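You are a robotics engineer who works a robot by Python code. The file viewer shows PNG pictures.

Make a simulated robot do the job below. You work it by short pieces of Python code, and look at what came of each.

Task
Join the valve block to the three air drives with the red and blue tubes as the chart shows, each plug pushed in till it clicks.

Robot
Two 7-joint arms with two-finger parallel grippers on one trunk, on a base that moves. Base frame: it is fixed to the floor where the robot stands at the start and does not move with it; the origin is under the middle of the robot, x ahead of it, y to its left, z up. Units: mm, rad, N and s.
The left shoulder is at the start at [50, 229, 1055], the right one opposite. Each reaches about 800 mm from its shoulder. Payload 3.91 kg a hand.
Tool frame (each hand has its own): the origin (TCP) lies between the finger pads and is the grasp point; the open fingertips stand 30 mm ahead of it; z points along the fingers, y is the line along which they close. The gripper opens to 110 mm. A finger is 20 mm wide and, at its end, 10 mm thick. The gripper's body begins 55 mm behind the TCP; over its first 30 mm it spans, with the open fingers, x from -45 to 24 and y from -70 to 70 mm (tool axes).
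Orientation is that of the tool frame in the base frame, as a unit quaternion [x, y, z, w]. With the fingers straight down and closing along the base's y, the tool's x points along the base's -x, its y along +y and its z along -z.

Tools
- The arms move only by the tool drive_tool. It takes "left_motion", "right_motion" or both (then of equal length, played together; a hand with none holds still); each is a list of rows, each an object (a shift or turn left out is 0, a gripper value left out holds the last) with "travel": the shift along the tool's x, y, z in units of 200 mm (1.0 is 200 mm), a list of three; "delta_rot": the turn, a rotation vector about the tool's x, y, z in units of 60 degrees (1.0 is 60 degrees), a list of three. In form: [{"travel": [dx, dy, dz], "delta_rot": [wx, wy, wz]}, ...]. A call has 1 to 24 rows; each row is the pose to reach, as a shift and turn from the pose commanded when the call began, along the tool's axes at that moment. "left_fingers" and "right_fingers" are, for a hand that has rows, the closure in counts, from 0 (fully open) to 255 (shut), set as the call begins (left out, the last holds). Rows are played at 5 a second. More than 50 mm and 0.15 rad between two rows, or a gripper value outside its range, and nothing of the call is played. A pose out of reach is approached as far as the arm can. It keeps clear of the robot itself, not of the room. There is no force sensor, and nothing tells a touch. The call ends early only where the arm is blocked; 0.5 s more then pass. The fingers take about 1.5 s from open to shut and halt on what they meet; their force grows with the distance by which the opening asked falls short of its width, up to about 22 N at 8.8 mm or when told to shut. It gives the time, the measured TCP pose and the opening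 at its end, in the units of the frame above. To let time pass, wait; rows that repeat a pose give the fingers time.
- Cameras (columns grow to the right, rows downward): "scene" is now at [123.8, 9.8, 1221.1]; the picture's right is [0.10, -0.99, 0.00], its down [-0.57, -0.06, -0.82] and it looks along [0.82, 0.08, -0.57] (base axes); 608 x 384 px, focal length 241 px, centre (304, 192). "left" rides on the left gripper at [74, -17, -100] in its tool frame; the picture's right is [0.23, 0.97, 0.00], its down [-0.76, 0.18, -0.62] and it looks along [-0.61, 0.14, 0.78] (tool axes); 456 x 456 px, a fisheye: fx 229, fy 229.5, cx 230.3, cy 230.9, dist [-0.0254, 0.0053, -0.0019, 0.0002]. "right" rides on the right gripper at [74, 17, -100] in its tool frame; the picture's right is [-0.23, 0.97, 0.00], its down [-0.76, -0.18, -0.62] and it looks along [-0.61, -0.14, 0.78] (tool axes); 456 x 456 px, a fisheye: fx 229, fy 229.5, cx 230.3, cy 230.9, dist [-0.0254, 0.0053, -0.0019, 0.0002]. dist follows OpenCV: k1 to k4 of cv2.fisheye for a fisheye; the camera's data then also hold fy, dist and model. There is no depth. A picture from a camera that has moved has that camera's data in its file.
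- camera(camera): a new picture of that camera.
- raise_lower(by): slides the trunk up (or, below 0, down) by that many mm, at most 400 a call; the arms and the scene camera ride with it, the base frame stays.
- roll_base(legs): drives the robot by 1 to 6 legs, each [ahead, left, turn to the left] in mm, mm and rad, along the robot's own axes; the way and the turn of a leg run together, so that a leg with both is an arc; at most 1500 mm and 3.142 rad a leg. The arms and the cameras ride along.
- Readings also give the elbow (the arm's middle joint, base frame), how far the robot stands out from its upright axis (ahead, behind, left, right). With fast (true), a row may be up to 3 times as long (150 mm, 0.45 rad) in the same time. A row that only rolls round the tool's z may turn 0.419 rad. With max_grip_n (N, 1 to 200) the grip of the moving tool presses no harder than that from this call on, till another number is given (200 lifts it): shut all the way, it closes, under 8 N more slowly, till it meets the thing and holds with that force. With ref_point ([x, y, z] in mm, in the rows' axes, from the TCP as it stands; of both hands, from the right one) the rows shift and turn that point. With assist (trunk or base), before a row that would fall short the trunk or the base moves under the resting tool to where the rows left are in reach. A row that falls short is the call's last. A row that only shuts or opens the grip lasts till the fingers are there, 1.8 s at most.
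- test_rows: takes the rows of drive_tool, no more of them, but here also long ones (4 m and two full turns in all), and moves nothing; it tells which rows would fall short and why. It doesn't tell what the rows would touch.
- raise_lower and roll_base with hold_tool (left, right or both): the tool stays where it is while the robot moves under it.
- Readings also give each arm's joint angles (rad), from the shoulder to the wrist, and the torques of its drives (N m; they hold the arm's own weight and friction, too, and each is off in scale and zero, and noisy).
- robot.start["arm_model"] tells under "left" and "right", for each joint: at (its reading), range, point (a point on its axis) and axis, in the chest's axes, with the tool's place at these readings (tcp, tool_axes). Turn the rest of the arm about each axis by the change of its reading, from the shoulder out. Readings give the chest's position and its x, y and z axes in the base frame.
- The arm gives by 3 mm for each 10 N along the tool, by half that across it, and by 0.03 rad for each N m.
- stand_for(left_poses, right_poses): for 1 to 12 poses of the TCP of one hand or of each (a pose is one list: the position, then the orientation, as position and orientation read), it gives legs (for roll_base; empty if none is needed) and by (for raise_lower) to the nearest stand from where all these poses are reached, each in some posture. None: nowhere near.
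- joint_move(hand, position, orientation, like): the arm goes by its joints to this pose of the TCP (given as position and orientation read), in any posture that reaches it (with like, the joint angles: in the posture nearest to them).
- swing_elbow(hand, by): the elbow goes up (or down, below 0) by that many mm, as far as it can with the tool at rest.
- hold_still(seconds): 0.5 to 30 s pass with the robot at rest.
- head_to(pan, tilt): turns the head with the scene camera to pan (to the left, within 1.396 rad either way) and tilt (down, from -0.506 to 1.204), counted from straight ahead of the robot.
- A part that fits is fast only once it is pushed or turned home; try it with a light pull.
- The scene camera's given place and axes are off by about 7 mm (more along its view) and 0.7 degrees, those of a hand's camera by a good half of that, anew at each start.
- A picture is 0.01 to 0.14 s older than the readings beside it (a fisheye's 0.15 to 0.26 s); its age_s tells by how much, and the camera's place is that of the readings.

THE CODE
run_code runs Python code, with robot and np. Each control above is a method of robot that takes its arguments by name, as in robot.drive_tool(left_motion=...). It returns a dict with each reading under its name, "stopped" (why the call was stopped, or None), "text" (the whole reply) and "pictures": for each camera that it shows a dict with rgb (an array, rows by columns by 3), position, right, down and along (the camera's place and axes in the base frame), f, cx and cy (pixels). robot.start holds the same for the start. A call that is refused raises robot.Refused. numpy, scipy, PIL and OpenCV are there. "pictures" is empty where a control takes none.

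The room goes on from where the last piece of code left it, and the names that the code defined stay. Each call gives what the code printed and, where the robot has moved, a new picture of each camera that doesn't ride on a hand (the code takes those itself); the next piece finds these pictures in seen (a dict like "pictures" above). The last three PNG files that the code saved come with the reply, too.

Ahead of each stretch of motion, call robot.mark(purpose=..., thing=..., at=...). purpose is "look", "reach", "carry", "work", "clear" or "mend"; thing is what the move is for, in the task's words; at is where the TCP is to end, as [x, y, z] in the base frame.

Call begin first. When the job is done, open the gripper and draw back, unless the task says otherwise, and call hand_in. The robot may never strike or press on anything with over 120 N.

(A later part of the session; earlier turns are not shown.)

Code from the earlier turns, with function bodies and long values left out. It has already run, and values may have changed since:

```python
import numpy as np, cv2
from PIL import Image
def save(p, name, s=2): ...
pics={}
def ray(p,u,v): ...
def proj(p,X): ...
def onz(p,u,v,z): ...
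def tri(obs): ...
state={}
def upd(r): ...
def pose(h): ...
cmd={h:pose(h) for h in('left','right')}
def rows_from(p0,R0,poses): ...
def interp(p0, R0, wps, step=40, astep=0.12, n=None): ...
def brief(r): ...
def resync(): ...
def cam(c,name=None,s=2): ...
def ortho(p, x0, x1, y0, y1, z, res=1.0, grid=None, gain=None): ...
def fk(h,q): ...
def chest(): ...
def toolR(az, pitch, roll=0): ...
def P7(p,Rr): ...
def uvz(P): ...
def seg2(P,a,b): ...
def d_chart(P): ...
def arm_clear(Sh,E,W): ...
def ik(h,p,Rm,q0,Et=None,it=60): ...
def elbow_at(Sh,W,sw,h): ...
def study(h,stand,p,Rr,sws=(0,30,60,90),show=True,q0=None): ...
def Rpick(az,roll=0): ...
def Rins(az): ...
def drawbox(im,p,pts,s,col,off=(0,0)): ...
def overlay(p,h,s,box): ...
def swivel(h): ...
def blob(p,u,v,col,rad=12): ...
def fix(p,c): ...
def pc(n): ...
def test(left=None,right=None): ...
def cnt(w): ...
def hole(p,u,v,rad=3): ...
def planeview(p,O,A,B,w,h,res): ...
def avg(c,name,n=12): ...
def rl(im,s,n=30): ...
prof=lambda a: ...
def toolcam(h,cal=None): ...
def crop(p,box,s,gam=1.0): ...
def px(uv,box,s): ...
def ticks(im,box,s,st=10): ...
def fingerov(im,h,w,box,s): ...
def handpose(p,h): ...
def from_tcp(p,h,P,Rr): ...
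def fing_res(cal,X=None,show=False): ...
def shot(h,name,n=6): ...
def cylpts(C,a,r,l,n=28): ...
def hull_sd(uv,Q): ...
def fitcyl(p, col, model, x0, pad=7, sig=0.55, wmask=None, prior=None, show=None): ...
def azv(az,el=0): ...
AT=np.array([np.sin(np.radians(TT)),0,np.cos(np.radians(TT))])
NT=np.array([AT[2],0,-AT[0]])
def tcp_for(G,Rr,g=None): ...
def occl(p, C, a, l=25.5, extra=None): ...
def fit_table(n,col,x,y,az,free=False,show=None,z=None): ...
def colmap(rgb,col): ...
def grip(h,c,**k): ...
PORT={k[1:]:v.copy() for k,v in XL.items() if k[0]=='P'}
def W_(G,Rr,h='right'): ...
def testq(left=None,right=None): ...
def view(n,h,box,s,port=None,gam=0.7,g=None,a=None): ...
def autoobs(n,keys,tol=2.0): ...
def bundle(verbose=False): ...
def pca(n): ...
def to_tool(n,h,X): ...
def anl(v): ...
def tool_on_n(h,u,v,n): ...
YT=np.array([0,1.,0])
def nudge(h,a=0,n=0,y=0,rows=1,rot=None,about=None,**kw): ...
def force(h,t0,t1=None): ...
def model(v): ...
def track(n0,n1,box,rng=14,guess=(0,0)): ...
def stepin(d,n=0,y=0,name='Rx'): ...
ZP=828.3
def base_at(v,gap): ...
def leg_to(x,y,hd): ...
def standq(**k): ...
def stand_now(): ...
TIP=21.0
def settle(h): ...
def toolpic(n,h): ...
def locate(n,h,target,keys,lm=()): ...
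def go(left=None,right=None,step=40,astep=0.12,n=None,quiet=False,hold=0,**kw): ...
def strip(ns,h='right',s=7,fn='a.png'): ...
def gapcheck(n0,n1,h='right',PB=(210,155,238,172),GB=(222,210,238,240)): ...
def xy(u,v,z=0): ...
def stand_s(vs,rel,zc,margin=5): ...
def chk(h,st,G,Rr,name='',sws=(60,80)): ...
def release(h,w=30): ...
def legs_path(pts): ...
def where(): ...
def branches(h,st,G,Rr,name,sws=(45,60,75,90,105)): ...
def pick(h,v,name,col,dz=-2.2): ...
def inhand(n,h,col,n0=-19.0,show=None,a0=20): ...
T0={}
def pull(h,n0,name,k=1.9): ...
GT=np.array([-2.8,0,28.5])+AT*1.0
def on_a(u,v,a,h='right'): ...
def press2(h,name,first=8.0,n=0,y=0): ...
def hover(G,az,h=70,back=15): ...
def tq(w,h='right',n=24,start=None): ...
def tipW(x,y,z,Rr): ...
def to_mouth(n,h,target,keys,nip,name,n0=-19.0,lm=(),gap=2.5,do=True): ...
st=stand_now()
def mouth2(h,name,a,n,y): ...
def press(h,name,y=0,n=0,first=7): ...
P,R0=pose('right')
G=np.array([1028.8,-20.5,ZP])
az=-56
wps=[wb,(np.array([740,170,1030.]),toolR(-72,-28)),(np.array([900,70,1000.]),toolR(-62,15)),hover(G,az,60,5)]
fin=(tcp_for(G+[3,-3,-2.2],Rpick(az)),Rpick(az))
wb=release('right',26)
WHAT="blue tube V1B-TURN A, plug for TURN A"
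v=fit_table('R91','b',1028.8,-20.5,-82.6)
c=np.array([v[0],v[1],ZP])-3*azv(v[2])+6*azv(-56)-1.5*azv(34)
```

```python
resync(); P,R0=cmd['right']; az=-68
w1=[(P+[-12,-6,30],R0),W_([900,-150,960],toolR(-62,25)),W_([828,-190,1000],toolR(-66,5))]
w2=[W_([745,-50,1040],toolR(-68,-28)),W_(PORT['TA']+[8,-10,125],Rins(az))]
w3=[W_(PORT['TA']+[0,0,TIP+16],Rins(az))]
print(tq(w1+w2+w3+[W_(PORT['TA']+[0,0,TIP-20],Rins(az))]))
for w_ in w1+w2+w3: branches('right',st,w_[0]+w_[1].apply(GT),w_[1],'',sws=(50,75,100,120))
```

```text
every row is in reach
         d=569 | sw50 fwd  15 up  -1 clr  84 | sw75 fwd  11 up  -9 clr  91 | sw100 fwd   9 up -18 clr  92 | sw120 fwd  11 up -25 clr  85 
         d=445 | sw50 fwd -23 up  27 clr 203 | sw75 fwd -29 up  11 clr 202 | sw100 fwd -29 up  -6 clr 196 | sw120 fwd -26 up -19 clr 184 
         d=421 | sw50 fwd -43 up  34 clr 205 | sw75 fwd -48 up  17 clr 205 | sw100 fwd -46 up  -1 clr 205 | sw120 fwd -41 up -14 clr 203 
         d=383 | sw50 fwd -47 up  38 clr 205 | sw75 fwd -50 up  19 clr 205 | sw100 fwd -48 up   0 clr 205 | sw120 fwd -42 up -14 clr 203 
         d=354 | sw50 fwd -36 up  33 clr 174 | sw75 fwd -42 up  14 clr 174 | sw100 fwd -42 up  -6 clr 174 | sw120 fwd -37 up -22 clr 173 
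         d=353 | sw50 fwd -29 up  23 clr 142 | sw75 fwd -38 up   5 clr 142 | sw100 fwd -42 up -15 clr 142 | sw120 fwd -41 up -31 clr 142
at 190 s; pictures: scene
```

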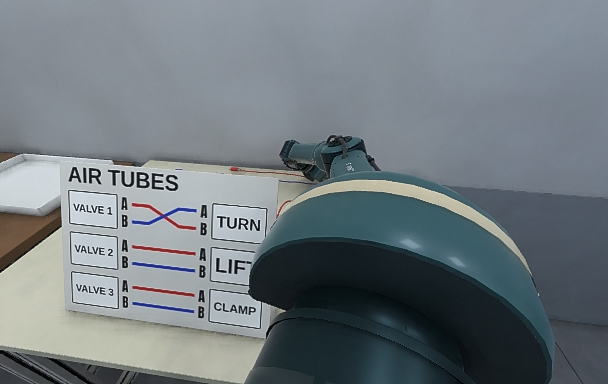

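```python
robot.mark(purpose="carry",thing=WHAT,at=w3[-1][0].tolist())
r=go(right=w1+w2,step=36,hold=1); print(swivel('right'))
shot('right','R93'); save(pics['R93'],'a.png')
```

```text
left [ -69.3  266.5 1129.2] [0.977, -0.211, -0.002, -0.001] w 110.1 elbow [-309.9, 103.2, 1238.6] q [2.588, 1.232, -2.084, 2.121, -1.07, 1.805, -0.965]
right [ 723.5   28.6 1021.7] [0.78, -0.525, -0.282, -0.191] w 12.8 elbow [608.8, -335.4, 1166.3] q [1.471, 2.374, -1.47, 2.03, -0.916, 1.154, 2.121]
t 194.8 base [175.9, -101.2, 1.402] chest [178.9, -104.3, 1144.1] stopped None
right swivel 88 d 357 clear 175/274
at 195 s; pictures: scene, a.png
```

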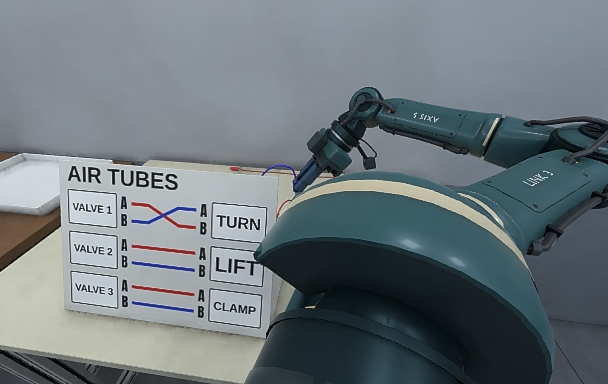

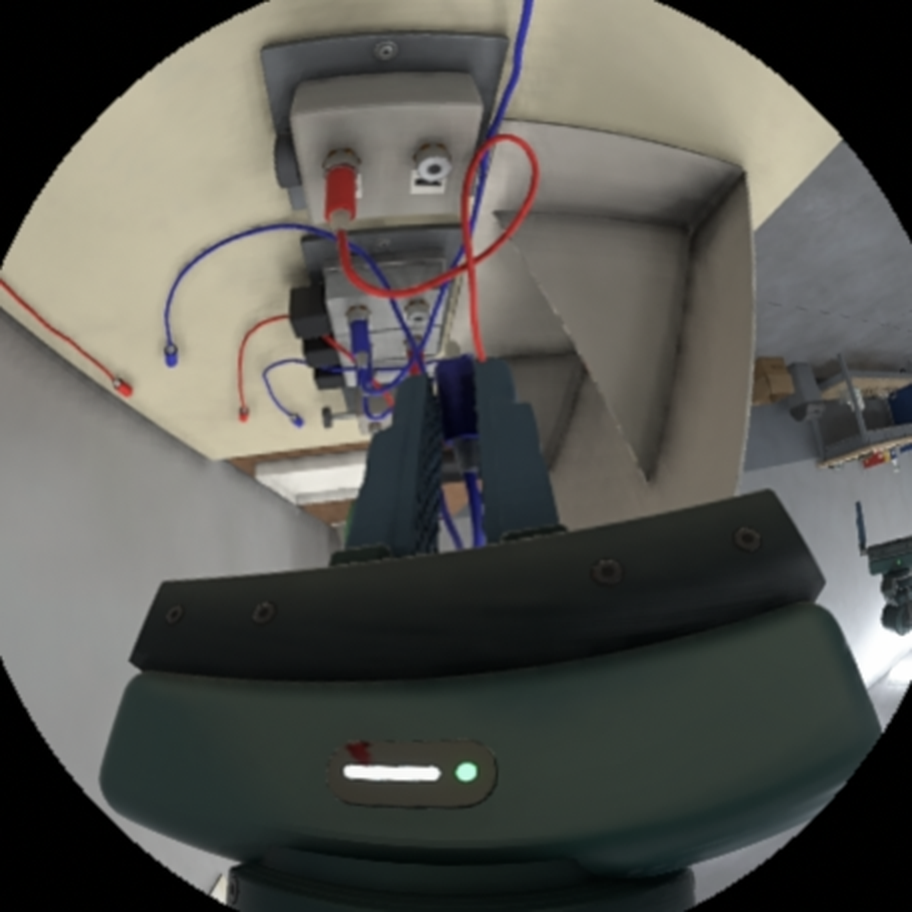

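```python
p=pc('R93'); print(p['position'])
for uv in ((173,135),(185,143),(200,146.5),(220,140),(236,132),(258,112),(267,88),(252,68),(236,82),(232,110),(236,140),(240,175)):
    print(uv,[onz(p,*uv,z)[:2].round(0).tolist() for z in (880,910,935,955,975)])
X=onz(p,85.5,178,ZP); print('b2L',X,fit_table('R93','b',X[0],X[1],70))
print(proj(pc('S17'),PORT['TB']+[0,0,38]))
shot('scene','S18'); Image.fromarray(crop(pics['S18'],(250,150,330,240),10,0.8)).save('a.png'); print(proj(pc('S18'),np.array([PORT['TB']+[0,0,z] for z in (38,60,80)])))
```

```text
[ 752.2  -87.8 1051. ]
(173, 135) [[749.0, 135.0], [749.0, 96.0], [750.0, 63.0], [750.0, 37.0], [751.0, 11.0]]
(185, 143) [[733.0, 153.0], [737.0, 111.0], [739.0, 76.0], [742.0, 48.0], [744.0, 19.0]]
(200, 146.5) [[713.0, 163.0], [720.0, 119.0], [726.0, 82.0], [730.0, 53.0], [735.0, 24.0]]
(220, 140) [[689.0, 149.0], [700.0, 107.0], [709.0, 73.0], [717.0, 45.0], [724.0, 17.0]]
(236, 132) [[672.0, 131.0], [686.0, 93.0], [698.0, 61.0], [707.0, 35.0], [717.0, 9.0]]
(258, 112) [[656.0, 91.0], [673.0, 60.0], [687.0, 34.0], [698.0, 13.0], [709.0, -8.0]]
(267, 88) [[659.0, 53.0], [675.0, 28.0], [689.0, 8.0], [700.0, -9.0], [711.0, -25.0]]
(252, 68) [[681.0, 30.0], [694.0, 9.0], [704.0, -8.0], [712.0, -22.0], [721.0, -35.0]]
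(236, 82) [[691.0, 50.0], [702.0, 25.0], [711.0, 5.0], [718.0, -11.0], [725.0, -27.0]]
(232, 110) [[686.0, 91.0], [698.0, 59.0], [707.0, 33.0], [715.0, 12.0], [723.0, -8.0]]
(236, 140) [[668.0, 149.0], [683.0, 107.0], [695.0, 73.0], [705.0, 45.0], [715.0, 17.0]]
(240, 175) [[635.0, 252.0], [656.0, 193.0], [673.0, 143.0], [687.0, 103.0], [700.0, 63.0]]
b2L [931.9 309.6 828.3] [931.1 306.2  68.3]
[294. 206.]
[[294.  204.9]
 [293.9 198.1]
 [293.8 191.7]]
at 195 s; pictures: a.png
```

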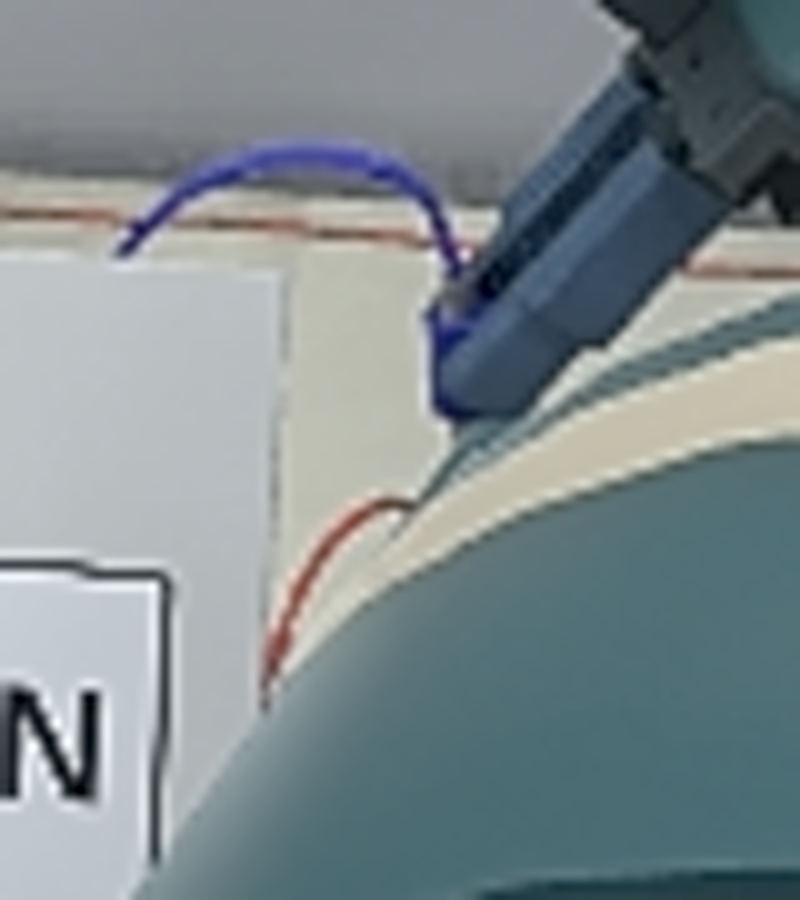

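```python
r=go(right=[W_(PORT['TA']+[3,-12,60],Rins(az))]+w3,step=28,hold=1); print(swivel('right'))
shot('right','R94'); save(pics['R94'],'a.png')
Image.fromarray(view('R94','right',(170,80,280,235),7,['TA','3A'])).save('b.png')
```

```text
left [ -69.4  266.4 1129.1] [0.977, -0.211, -0.002, -0.001] w 110.1 elbow [-309.9, 103.2, 1238.6] q [2.588, 1.234, -2.086, 2.122, -1.072, 1.803, -0.965]
right [715.1  38.  934. ] [0.78, -0.525, -0.282, -0.192] w 12.8 elbow [614.3, -328.9, 1149.3] q [1.525, 2.33, -1.778, 2.044, -1.025, 0.935, 2.03]
t 196.2 base [175.9, -101.2, 1.402] chest [180.1, -103.0, 1145.4] stopped None
right swivel 81 d 353 clear 143/223
pose mismatch [-1.4  2.  -2. ]
at 196 s; pictures: scene, a.png, b.png
```

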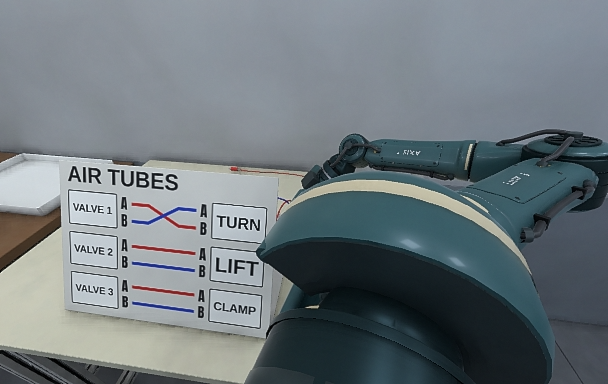

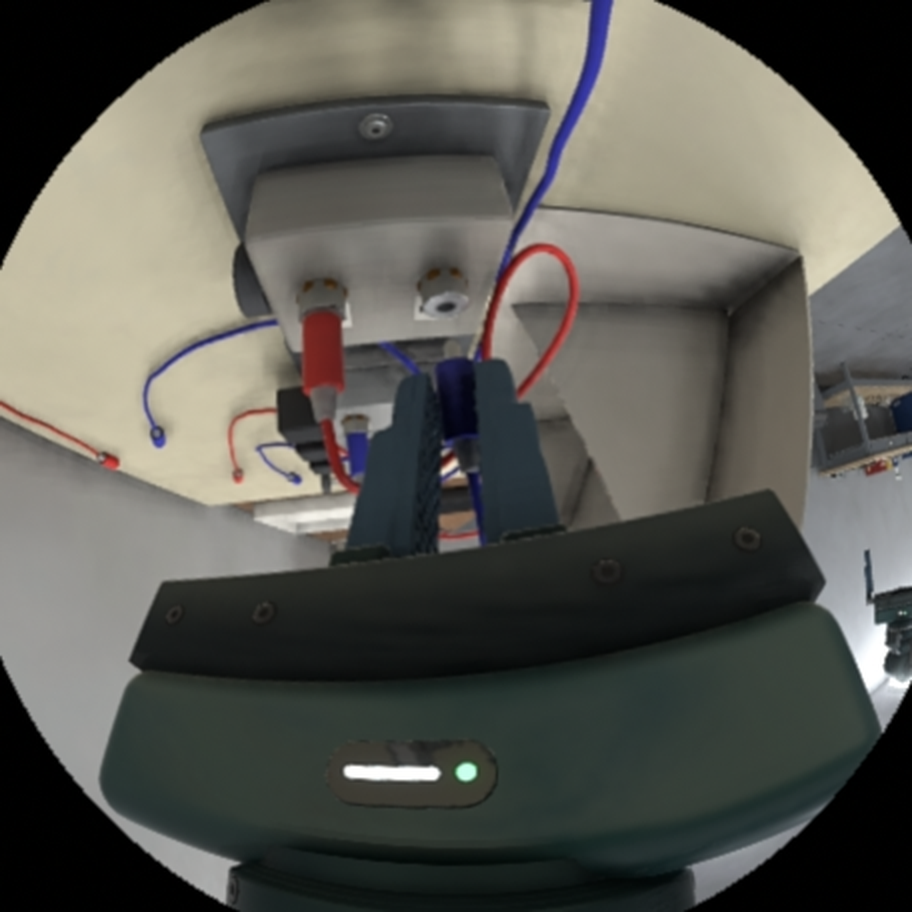

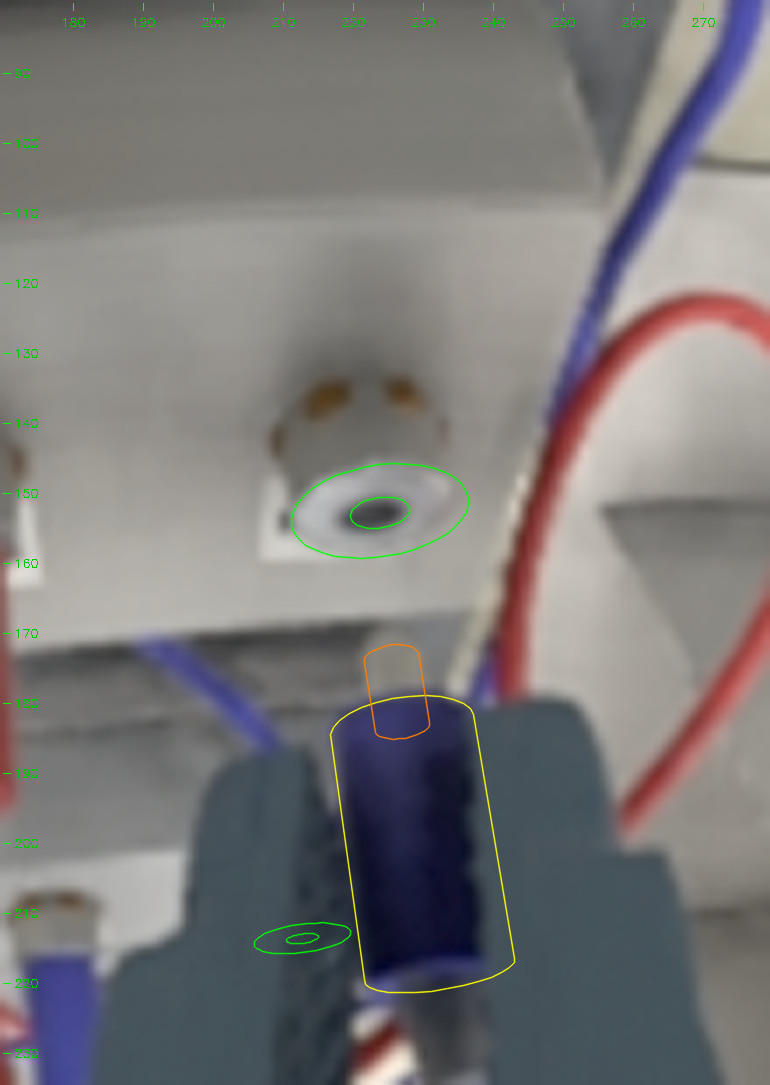

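```python
res=to_mouth('R94','right','TA',['TA'],(225.9,173.8),'R95')
```

```text
tip [ 41.1 -19.    0.5]
TA [223.8 152.8] [-0.8  0.3] | 
 adj [ 0.5 -0.2 -0.1  0.2  0.5  0.2] res [ 0. -0.] port in tool [ 56.5 -20.3   0.6]
offset [15.3 -1.3  0.1]
right asked a,n,y [np.float64(12.8), np.float64(-1.3), np.float64(0.1)] moved [11.4 -1.9  0. ] lag [1.4 0.6 0.1] w 12.8 tq [-1.93, -0.22, 5.67, 1.03, 0.43, -0.44, -0.12]
left by readings (a,n,y) [4.  0.7 0.1]
hole predicted [224.7 165.7] seen [224.8 165.4]
at 197 s; pictures: scene, a.png
```

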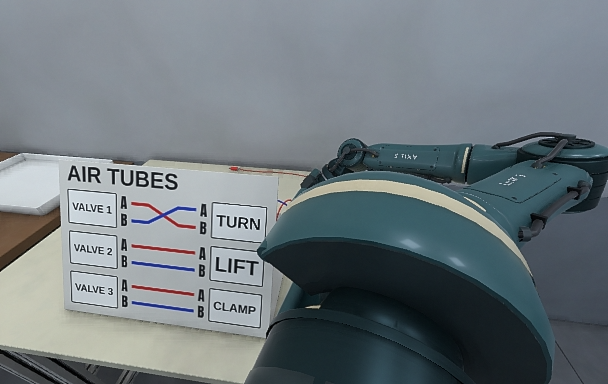

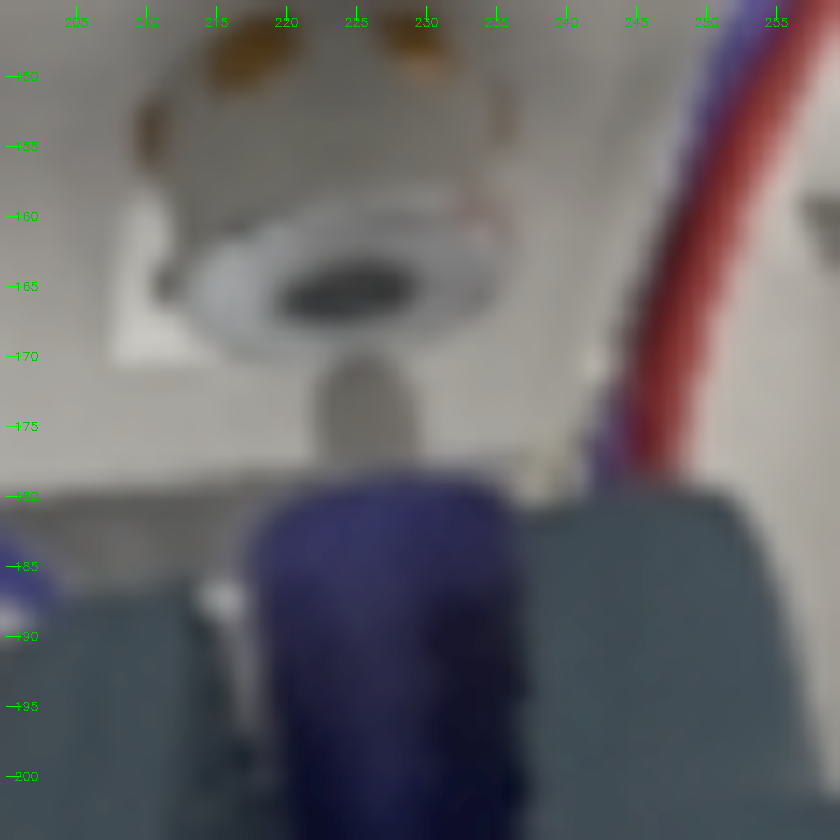

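```python
def press(h,name,y=0,n=0,gap=1.0):
    t0=T0[h]; z0=pose(h)[0][2]; p0,R0=cmd[h]
    side=R0.apply(y*YT+n*NT); a=R0.apply(AT)
    r=go(**{h:[(p0+side+a*(gap*0.5),R0),(p0+side+a*(gap+6),R0)]},n=3,quiet=True); F=force(h,t0); dz=z0-pose(h)[0][2]; print('  F',F,'in %.1f'%dz,'lag',anl(R0.inv().apply(cmd[h][0]-pose(h)[0])))
    if dz<gap+0.8 and F[0]>6 or np.hypot(F[1],F[2])>7:
        shot(h,name); strip([name],h,9); print('CHECK'); return
    for i in range(3):
        d=8.0 if i==0 else float(np.clip((16.0-F[0])/1.7,1.5,4))
        r=nudge(h,round(d,1),0,0,rows=2 if d>4 else 1,hold=1 if i==0 else 0); F=force(h,t0); dz=z0-pose(h)[0][2]; print('  F',F,'in %.1f'%dz)
        if F[0]>13.5: break
    shot(h,name); strip(['R51' if h=='right' else name,name],h,9)
press('right','R96',y=-0.2,n=1.0,gap=4.0)
```

```text
F [ 5.3  0.7 -1.5] in 6.8 lag [ 4.6  0.9 -0.2]
right asked a,n,y [8.0, 0, 0] moved [5.1 1.5 0.8] lag [ 7.5 -0.5 -1.1] w 12.9 tq [-3.46, -0.73, 1.62, 0.02, -0.77, 0.17, -0.15]
  F [12.8 -1.  -0.6] in 11.9
right asked a,n,y [1.9, 0, 0] moved [0.1 0.1 0. ] lag [ 9.3 -0.6 -1.1] w 12.9 tq [-4.14, -1.16, 0.16, -0.06, -1.17, 0.32, -0.12]
  F [17.9 -2.2 -0.9] in 12.0
at 199 s; pictures: scene, a.png
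```

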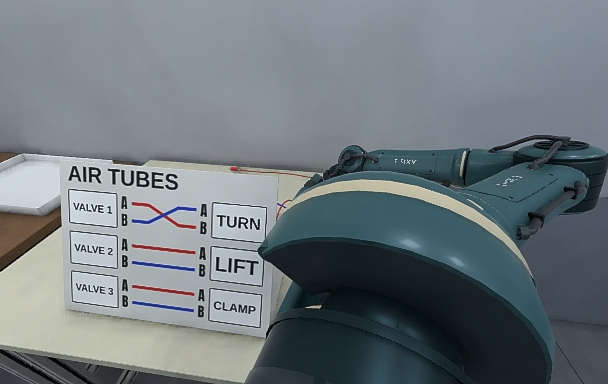

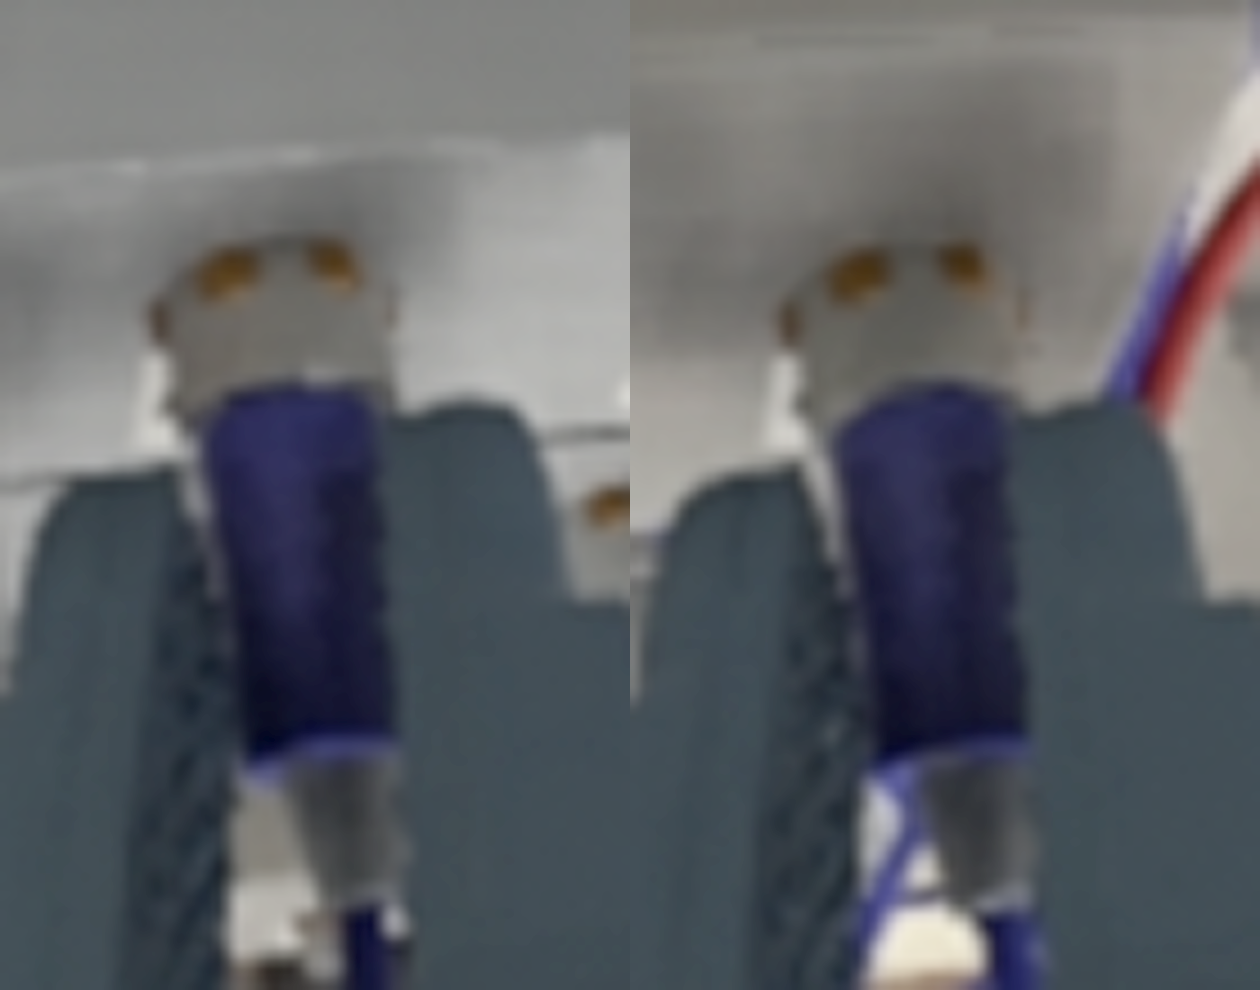

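```python
pull('right','R96','R97',k=2.05)
p=pc('R94'); X=onz(p,79,218,ZP); vb=fit_table('R94','b',X[0],X[1],70); print('b2L',vb)
P,R0=pose('right'); wb=(P+R0.apply([0,0,-40])+[0,0,15],R0)
G=np.array([vb[0],vb[1],ZP]); az=62
wps=[wb,(np.array([775,0,1030.]),toolR(-58,-25)),(np.array([880,120,1020.]),toolR(0,5)),hover(G,az,65,15)]
fin=(tcp_for(G+[0,0,-2.2],Rpick(az)),Rpick(az))
print(tq(wps+[fin]))
for w_ in wps+[fin]: branches('right',st,w_[0]+w_[1].apply(GT),w_[1],'',sws=(50,75,100,120))
```

```text
right asked a,n,y [np.float64(-10.7), 0, 0] moved [-0.4 -1.1 -0.1] lag [-1.   0.5 -1. ] w 12.9 tq [-0.74, 0.07, 8.57, 0.61, 0.61, -0.91, -0.07]
  F [-6.5  1.7 -1.5]
b2L [927.  308.   68.3]
every row is in reach
         d=359 | sw50 fwd -34 up  25 clr 168 | sw75 fwd -42 up   7 clr 168 | sw100 fwd -44 up -12 clr 168 | sw120 fwd -43 up -28 clr 168 
         d=408 | sw50 fwd -29 up  34 clr 205 | sw75 fwd -34 up  16 clr 205 | sw100 fwd -33 up  -2 clr 201 | sw120 fwd -28 up -16 clr 190 
         d=501 | sw50 fwd   6 up  27 clr 164 | sw75 fwd   1 up  14 clr 153 | sw100 fwd   1 up   0 clr 132 | sw120 fwd   5 up -10 clr 109 
         d=504 | sw50 fwd  13 up   9 clr 107 | sw75 fwd   6 up  -3 clr 108 | sw100 fwd   4 up -16 clr  98 | sw120 fwd   6 up -27 clr  79 
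         d=535 | sw50 fwd  19 up  -1 clr  74 | sw75 fwd  12 up -10 clr  84 | sw100 fwd  10 up -22 clr  79 | sw120 fwd  11 up -31 clr  60
at 200 s; pictures: scene, a.png
```

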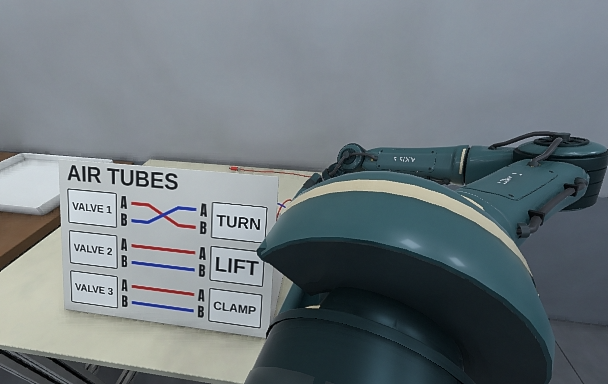

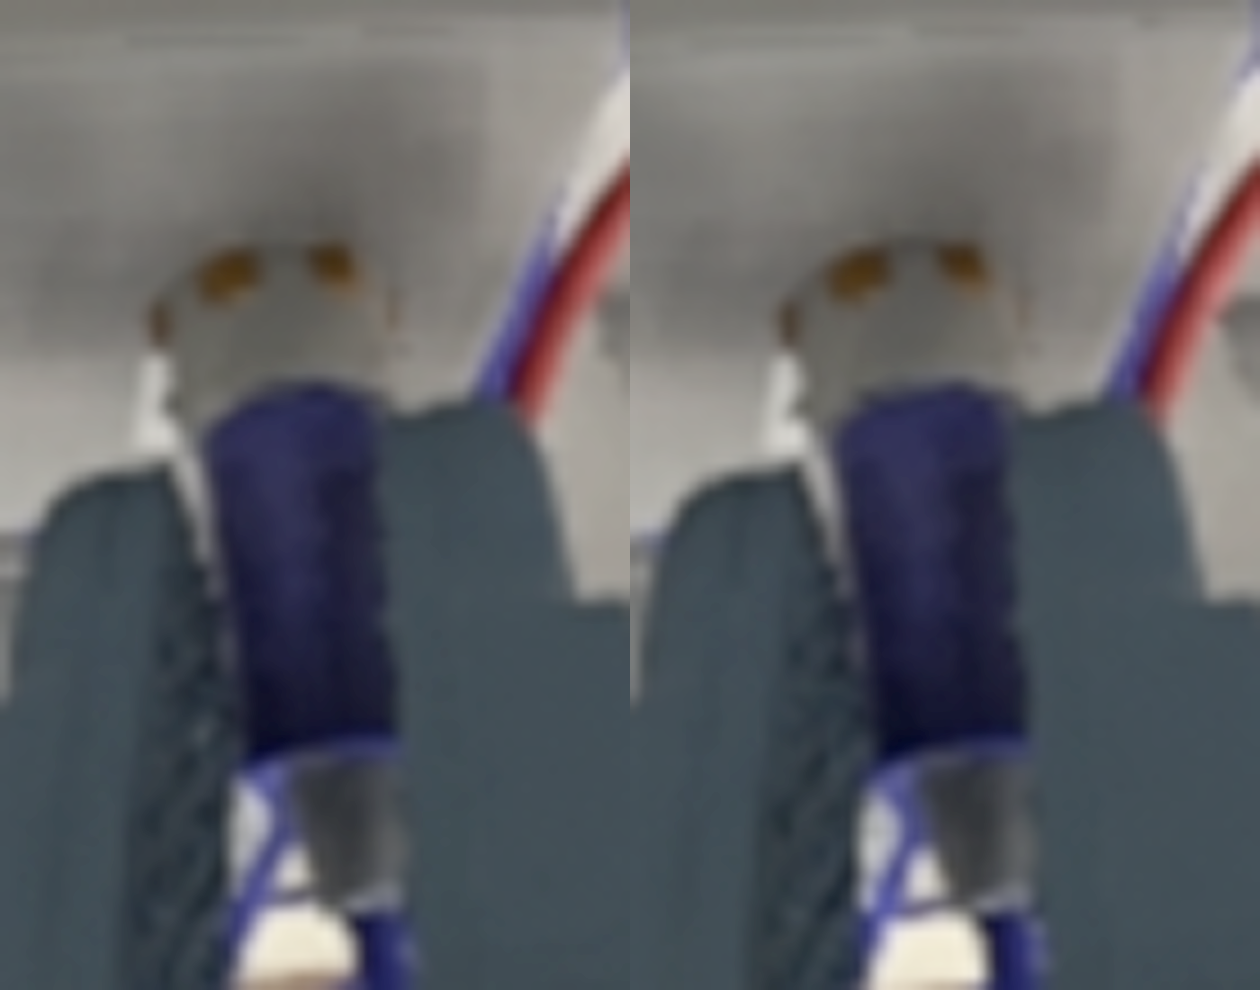

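```python
az=68; wps[-1]=hover(G,az,65,15); fin=(tcp_for(G+[0,0,-2.2],Rpick(az)),Rpick(az))
robot.mark(purpose="clear",thing=WHAT,at=wb[0].tolist())
wb=release('right',26); wps[0]=wb
WHAT="blue tube V1B-TURN A, plug for valve 1 B"
robot.mark(purpose="reach",thing=WHAT,at=fin[0].tolist())
r=go(right=wps,astep=0.13,hold=1,right_fingers=cnt(30))
print(swivel('right'))
shot('right','R98'); save(pics['R98'],'a.png'); v=fit_table('R98','b',vb[0],vb[1],vb[2]); print(v)
```

```text
right asked a,n,y [3.0, 0, 0] moved [ 0.3  0.6 -1.7] lag [ 1.7 -0.1  0.7] w 26.2 tq [-1.38, -0.01, 6.05, 1.15, 0.39, -0.32, -0.05]
left [ -69.9  266.9 1128.6] [0.977, -0.211, -0.002, -0.001] w 110.1 elbow [-307.9, 99.8, 1238.3] q [2.588, 1.234, -2.086, 2.122, -1.072, 1.803, -0.965]
right [911.7 274.1 912.9] [0.751, 0.507, 0.353, -0.235] w 30.3 elbow [722.0, -112.7, 1129.2] q [0.932, 1.517, -1.262, 1.285, -1.445, 0.372, -0.082]
t 206.1 base [175.9, -101.2, 1.402] chest [179.2, -103.2, 1145.3] stopped None
right swivel 76 d 512 clear 112/178
[928.5 311.   72. ]
at 206 s; pictures: scene, a.png
```

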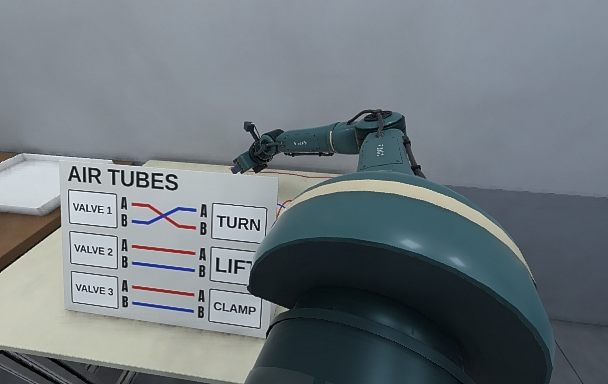

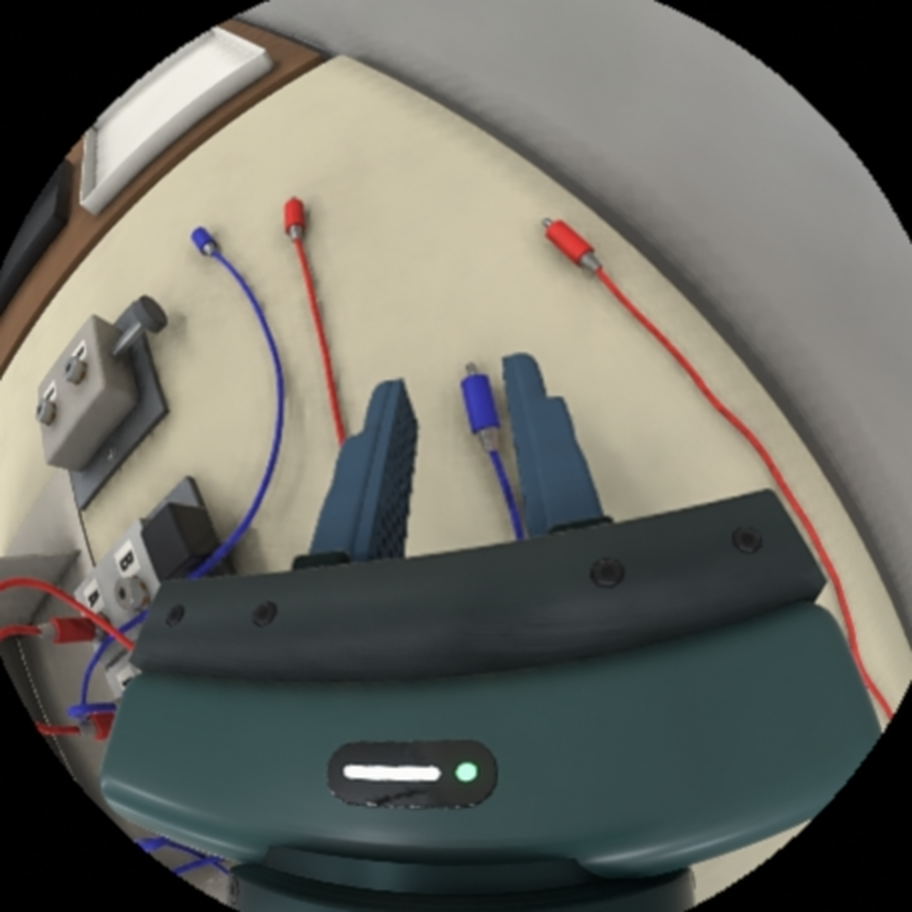

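```python
p=pc('R98')
for nm,uv,col,a0 in (('b1L',(101,120),'b',105),('r2L',(146.5,107),'r',78),('r3L',(284,120.5),'r',98)):
    X=onz(p,*uv,ZP); print(nm,fit_table('R98',col,X[0],X[1],a0))
for az in (66,72):
    Rr=Rpick(az); fin=(tcp_for([v[0],v[1],ZP-2.2],Rr),Rr); print(tq([fin],n=4))
    study('right',stand_now(),*fin,sws=(50,62,75,90),q0=state['right_joint angles'])
```

```text
b1L [826.  544.4 102.9]
r2L [895.6 496.9  75.5]
r3L [1018.8  364.8   94.7]
every row is in reach
d=543
    sw50 clr 70/112 q [1.7, 1.3, -2.4, 1.1, -0.2, 0.1, -1.0]
    sw62 clr 76/112 q [1.3, 1.3, -1.9, 1.1, -1.0, 0.2, -0.4]
    sw75 clr 81/112 q [0.8, 1.3, -1.2, 1.1, -1.4, 0.3, -0.2]
    sw90 clr 86/112 q [0.4, 1.3, -0.6, 1.1, -1.6, 0.4, -0.1]
every row is in reach
d=553
    sw50 clr 68/112 q [1.6, 1.3, -2.4, 1.0, 0.0, 0.2, -1.3]
    sw62 clr 73/112 q [1.3, 1.3, -1.8, 1.0, -0.5, 0.3, -0.9]
    sw75 clr 78/112 q [0.8, 1.3, -1.2, 1.0, -1.0, 0.3, -0.7]
    sw90 clr 83/112 q [0.4, 1.3, -0.6, 1.0, -1.3, 0.5, -0.5]
at 206 s; pictures: scene
```

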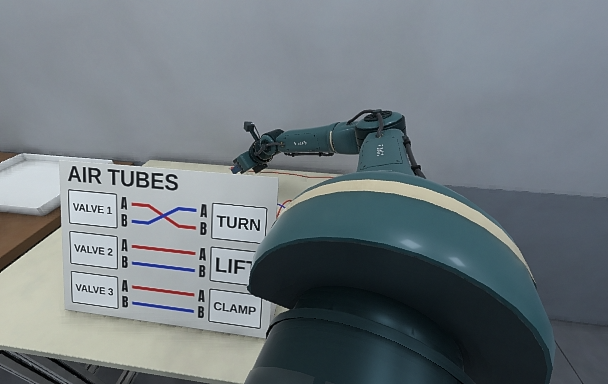

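```python
tip=pick('right',[v[0]+0.5*azv(72)[0],v[1]+0.5*azv(72)[1],72],'R99','b')
```

```text
lag [-1.6 -0.4 -0.5] right swivel 74 d 555 clear 77/112 [0.846, 1.332, -1.257, 0.997, -0.927, 0.344, -0.686]
right width 13.0 [923.8, 291.7, 847.1] None
in hand a,y [20.6  0.3] tip [ 41.6 -19.    0.3]
at 208 s; pictures: scene, a.png
```

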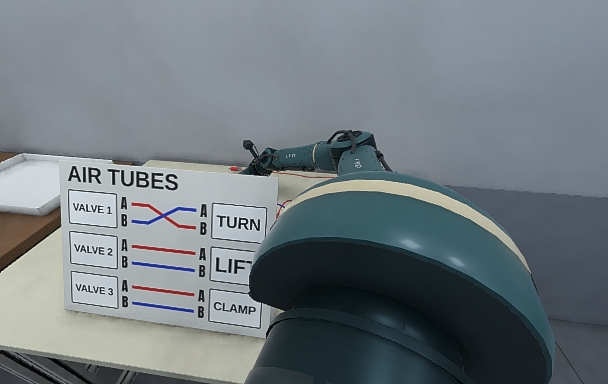

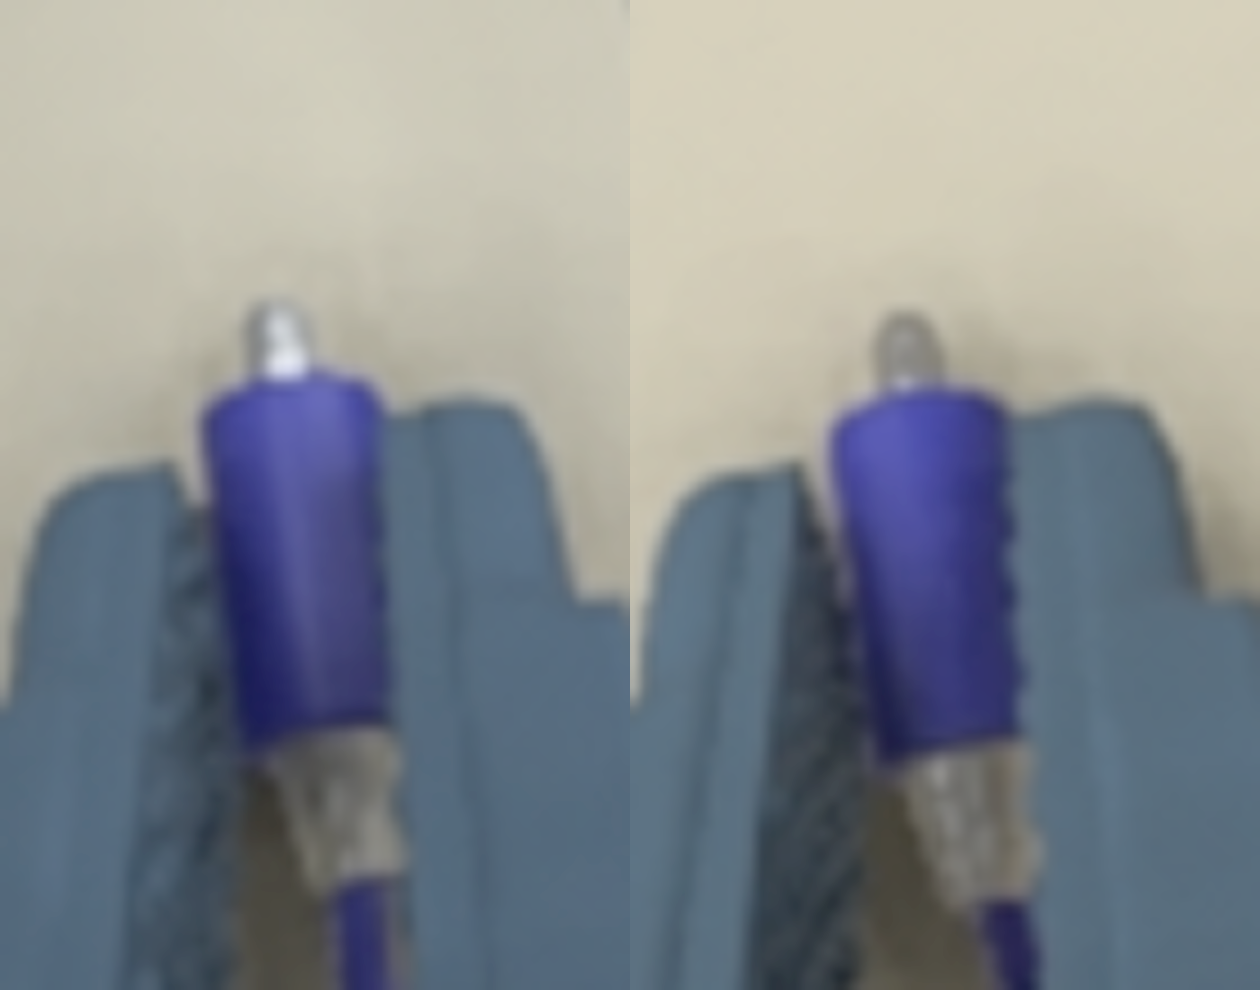

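```python
resync(); P,R0=cmd['right']; az=-40
w1=[(P+[-5,-8,35],R0),W_([890,270,960],toolR(45,30)),W_([820,280,1020],toolR(-10,-10))]
w2=[W_(PORT['1B']+[22,-12,125],Rins(az))]
w3=[W_(PORT['1B']+[0,0,TIP+16],Rins(az))]
print(tq(w1+w2+w3+[W_(PORT['1B']+[0,0,TIP-20],Rins(az))]))
for w_ in w1+w2+w3: branches('right',st,w_[0]+w_[1].apply(GT),w_[1],'',sws=(50,75,100,120))
```

```text
every row is in reach
         d=538 | sw50 fwd  16 up   3 clr  89 | sw75 fwd  10 up  -7 clr  95 | sw100 fwd   8 up -18 clr  97 | sw120 fwd  10 up -28 clr  78 
         d=492 | sw50 fwd  16 up  22 clr 132 | sw75 fwd  11 up   9 clr 116 | sw100 fwd  10 up  -6 clr  94 | sw120 fwd  13 up -17 clr  73 
         d=582 | sw50 fwd  35 up  19 clr  96 | sw75 fwd  32 up  12 clr  76 | sw100 fwd  32 up   5 clr  49 | sw120 fwd  34 up  -0 clr  24 
         d=539 | sw50 fwd  22 up  19 clr 116 | sw75 fwd  17 up   9 clr  99 | sw100 fwd  17 up  -3 clr  76 | sw120 fwd  20 up -12 clr  53 
         d=532 | sw50 fwd  24 up  11 clr  87 | sw75 fwd  19 up   1 clr  76 | sw100 fwd  17 up -11 clr  63 | sw120 fwd  20 up -21 clr  51
at 208 s; pictures: scene
```

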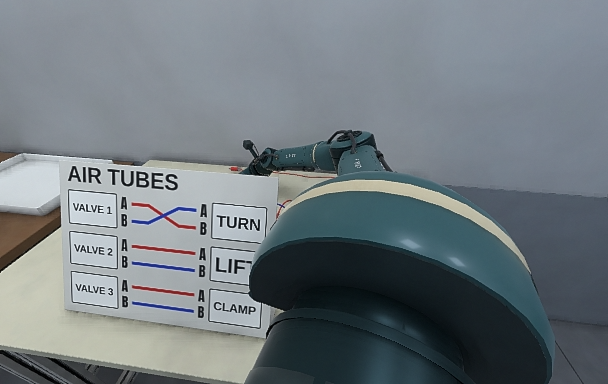

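```python
w1[2]=W_([810,260,1010],toolR(-10,-8))
robot.mark(purpose="carry",thing=WHAT,at=w3[-1][0].tolist())
r=go(right=w1+w2,step=36,hold=1); print(swivel('right'))
shot('right','R101'); save(pics['R101'],'a.png')
```

```text
left [ -69.8  266.8 1128.7] [0.977, -0.211, -0.002, -0.001] w 110.1 elbow [-307.9, 99.8, 1238.3] q [2.59, 1.232, -2.084, 2.119, -1.07, 1.805, -0.965]
right [ 765.7  290.2 1024.1] [0.882, -0.323, -0.322, -0.116] w 13.0 elbow [721.9, -51.7, 1124.0] q [1.229, 1.314, -1.005, 1.108, -1.086, 1.524, 1.897]
t 212.9 base [175.9, -101.2, 1.402] chest [180.0, -103.0, 1144.8] stopped None
right swivel 103 d 540 clear 71/254
at 213 s; pictures: scene, a.png
```

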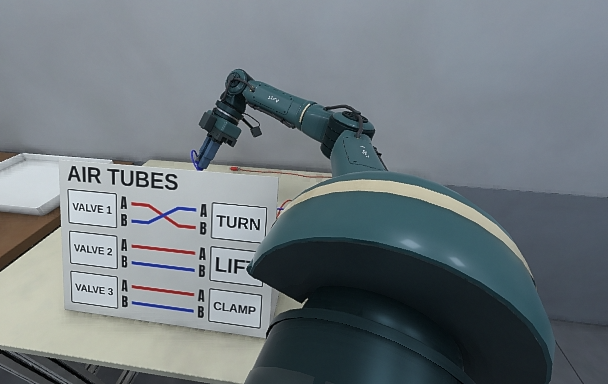

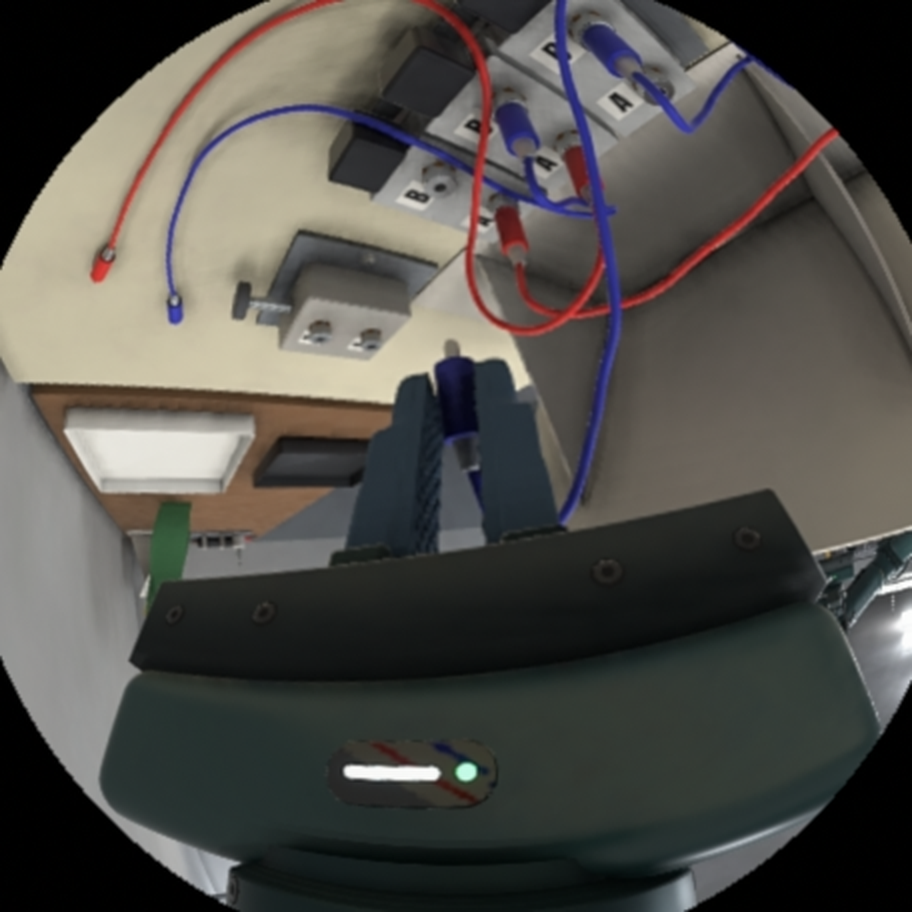

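```python
r=go(right=[W_(PORT['1B']+[14,14,95],Rins(az)),W_(PORT['1B']+[6,10,55],Rins(az))]+w3,step=26,hold=1); print(swivel('right'))
shot('right','R102'); save(pics['R102'],'a.png')
Image.fromarray(view('R102','right',(170,80,280,235),7,['1B'])).save('b.png')
```

```text
left [ -69.9  266.9 1128.5] [0.977, -0.211, -0.002, -0.001] w 110.1 elbow [-307.9, 99.8, 1238.3] q [2.59, 1.232, -2.084, 2.119, -1.07, 1.805, -0.965]
right [743.8 300.2 933.2] [0.884, -0.321, -0.321, -0.116] w 13.0 elbow [721.2, -53.0, 1100.8] q [1.023, 1.295, -1.044, 1.159, -1.025, 1.3, 1.81]
t 214.3 base [175.9, -101.1, 1.402] chest [179.9, -102.8, 1144.8] stopped None
right swivel 94 d 531 clear 66/222
at 214 s; pictures: scene, a.png, b.png
```

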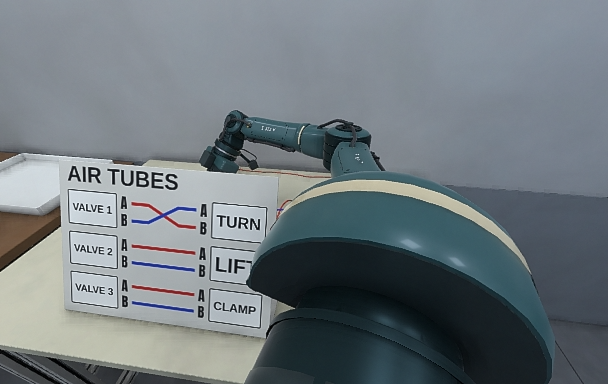

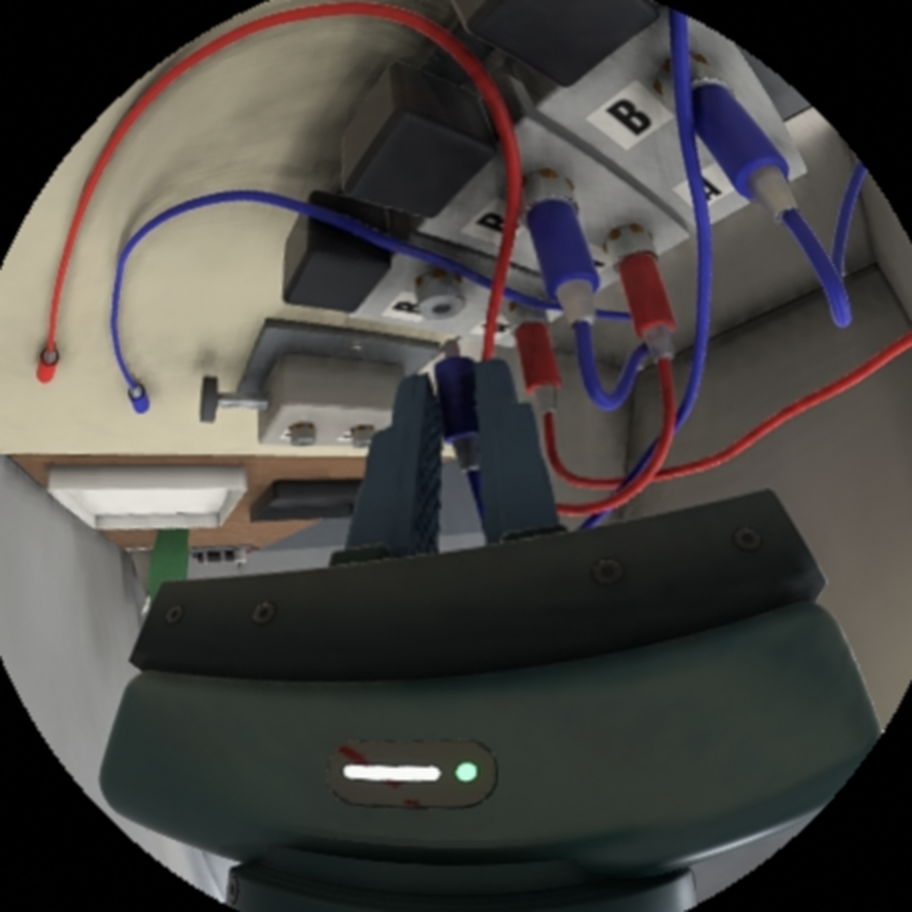

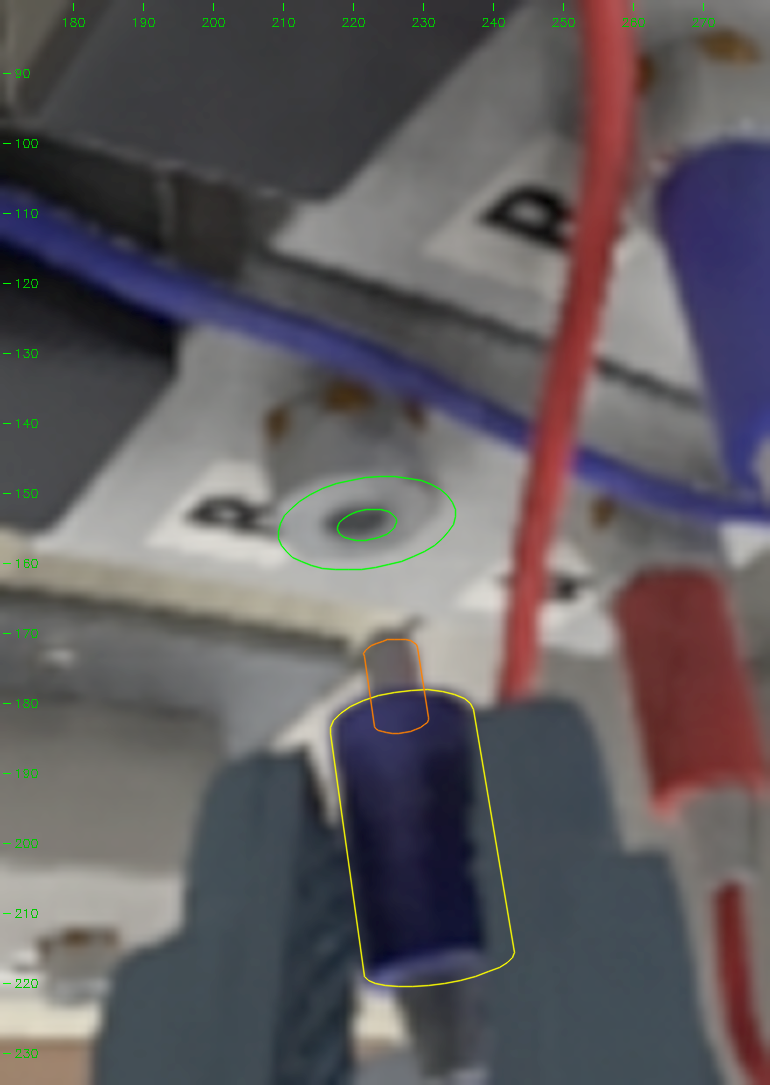

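```python
res=to_mouth('R102','right','1B',['1B'],(225.6,173.3),'R103')
```

```text
tip [ 41.5 -19.    0.4]
1B [221.9 154.5] [-1.2 -0.5] | 
 adj [ 0.7  0.3  0.1 -0.4  0.8  0.2] res [0. 0.] port in tool [ 56.2 -20.4  -1. ]
offset [14.6 -1.4 -1.4]
right asked a,n,y [np.float64(12.1), np.float64(-1.4), np.float64(-1.4)] moved [10.  -3.1 -2.3] lag [2.1 1.7 0.9] w 13.0 tq [9.84, 5.22, 5.96, 1.13, 0.46, -0.16, -0.05]
left by readings (a,n,y) [4.6 1.7 0.9]
hole predicted [225.1 163.4] seen [223.2 164.6]
at 215 s; pictures: scene, a.png
```

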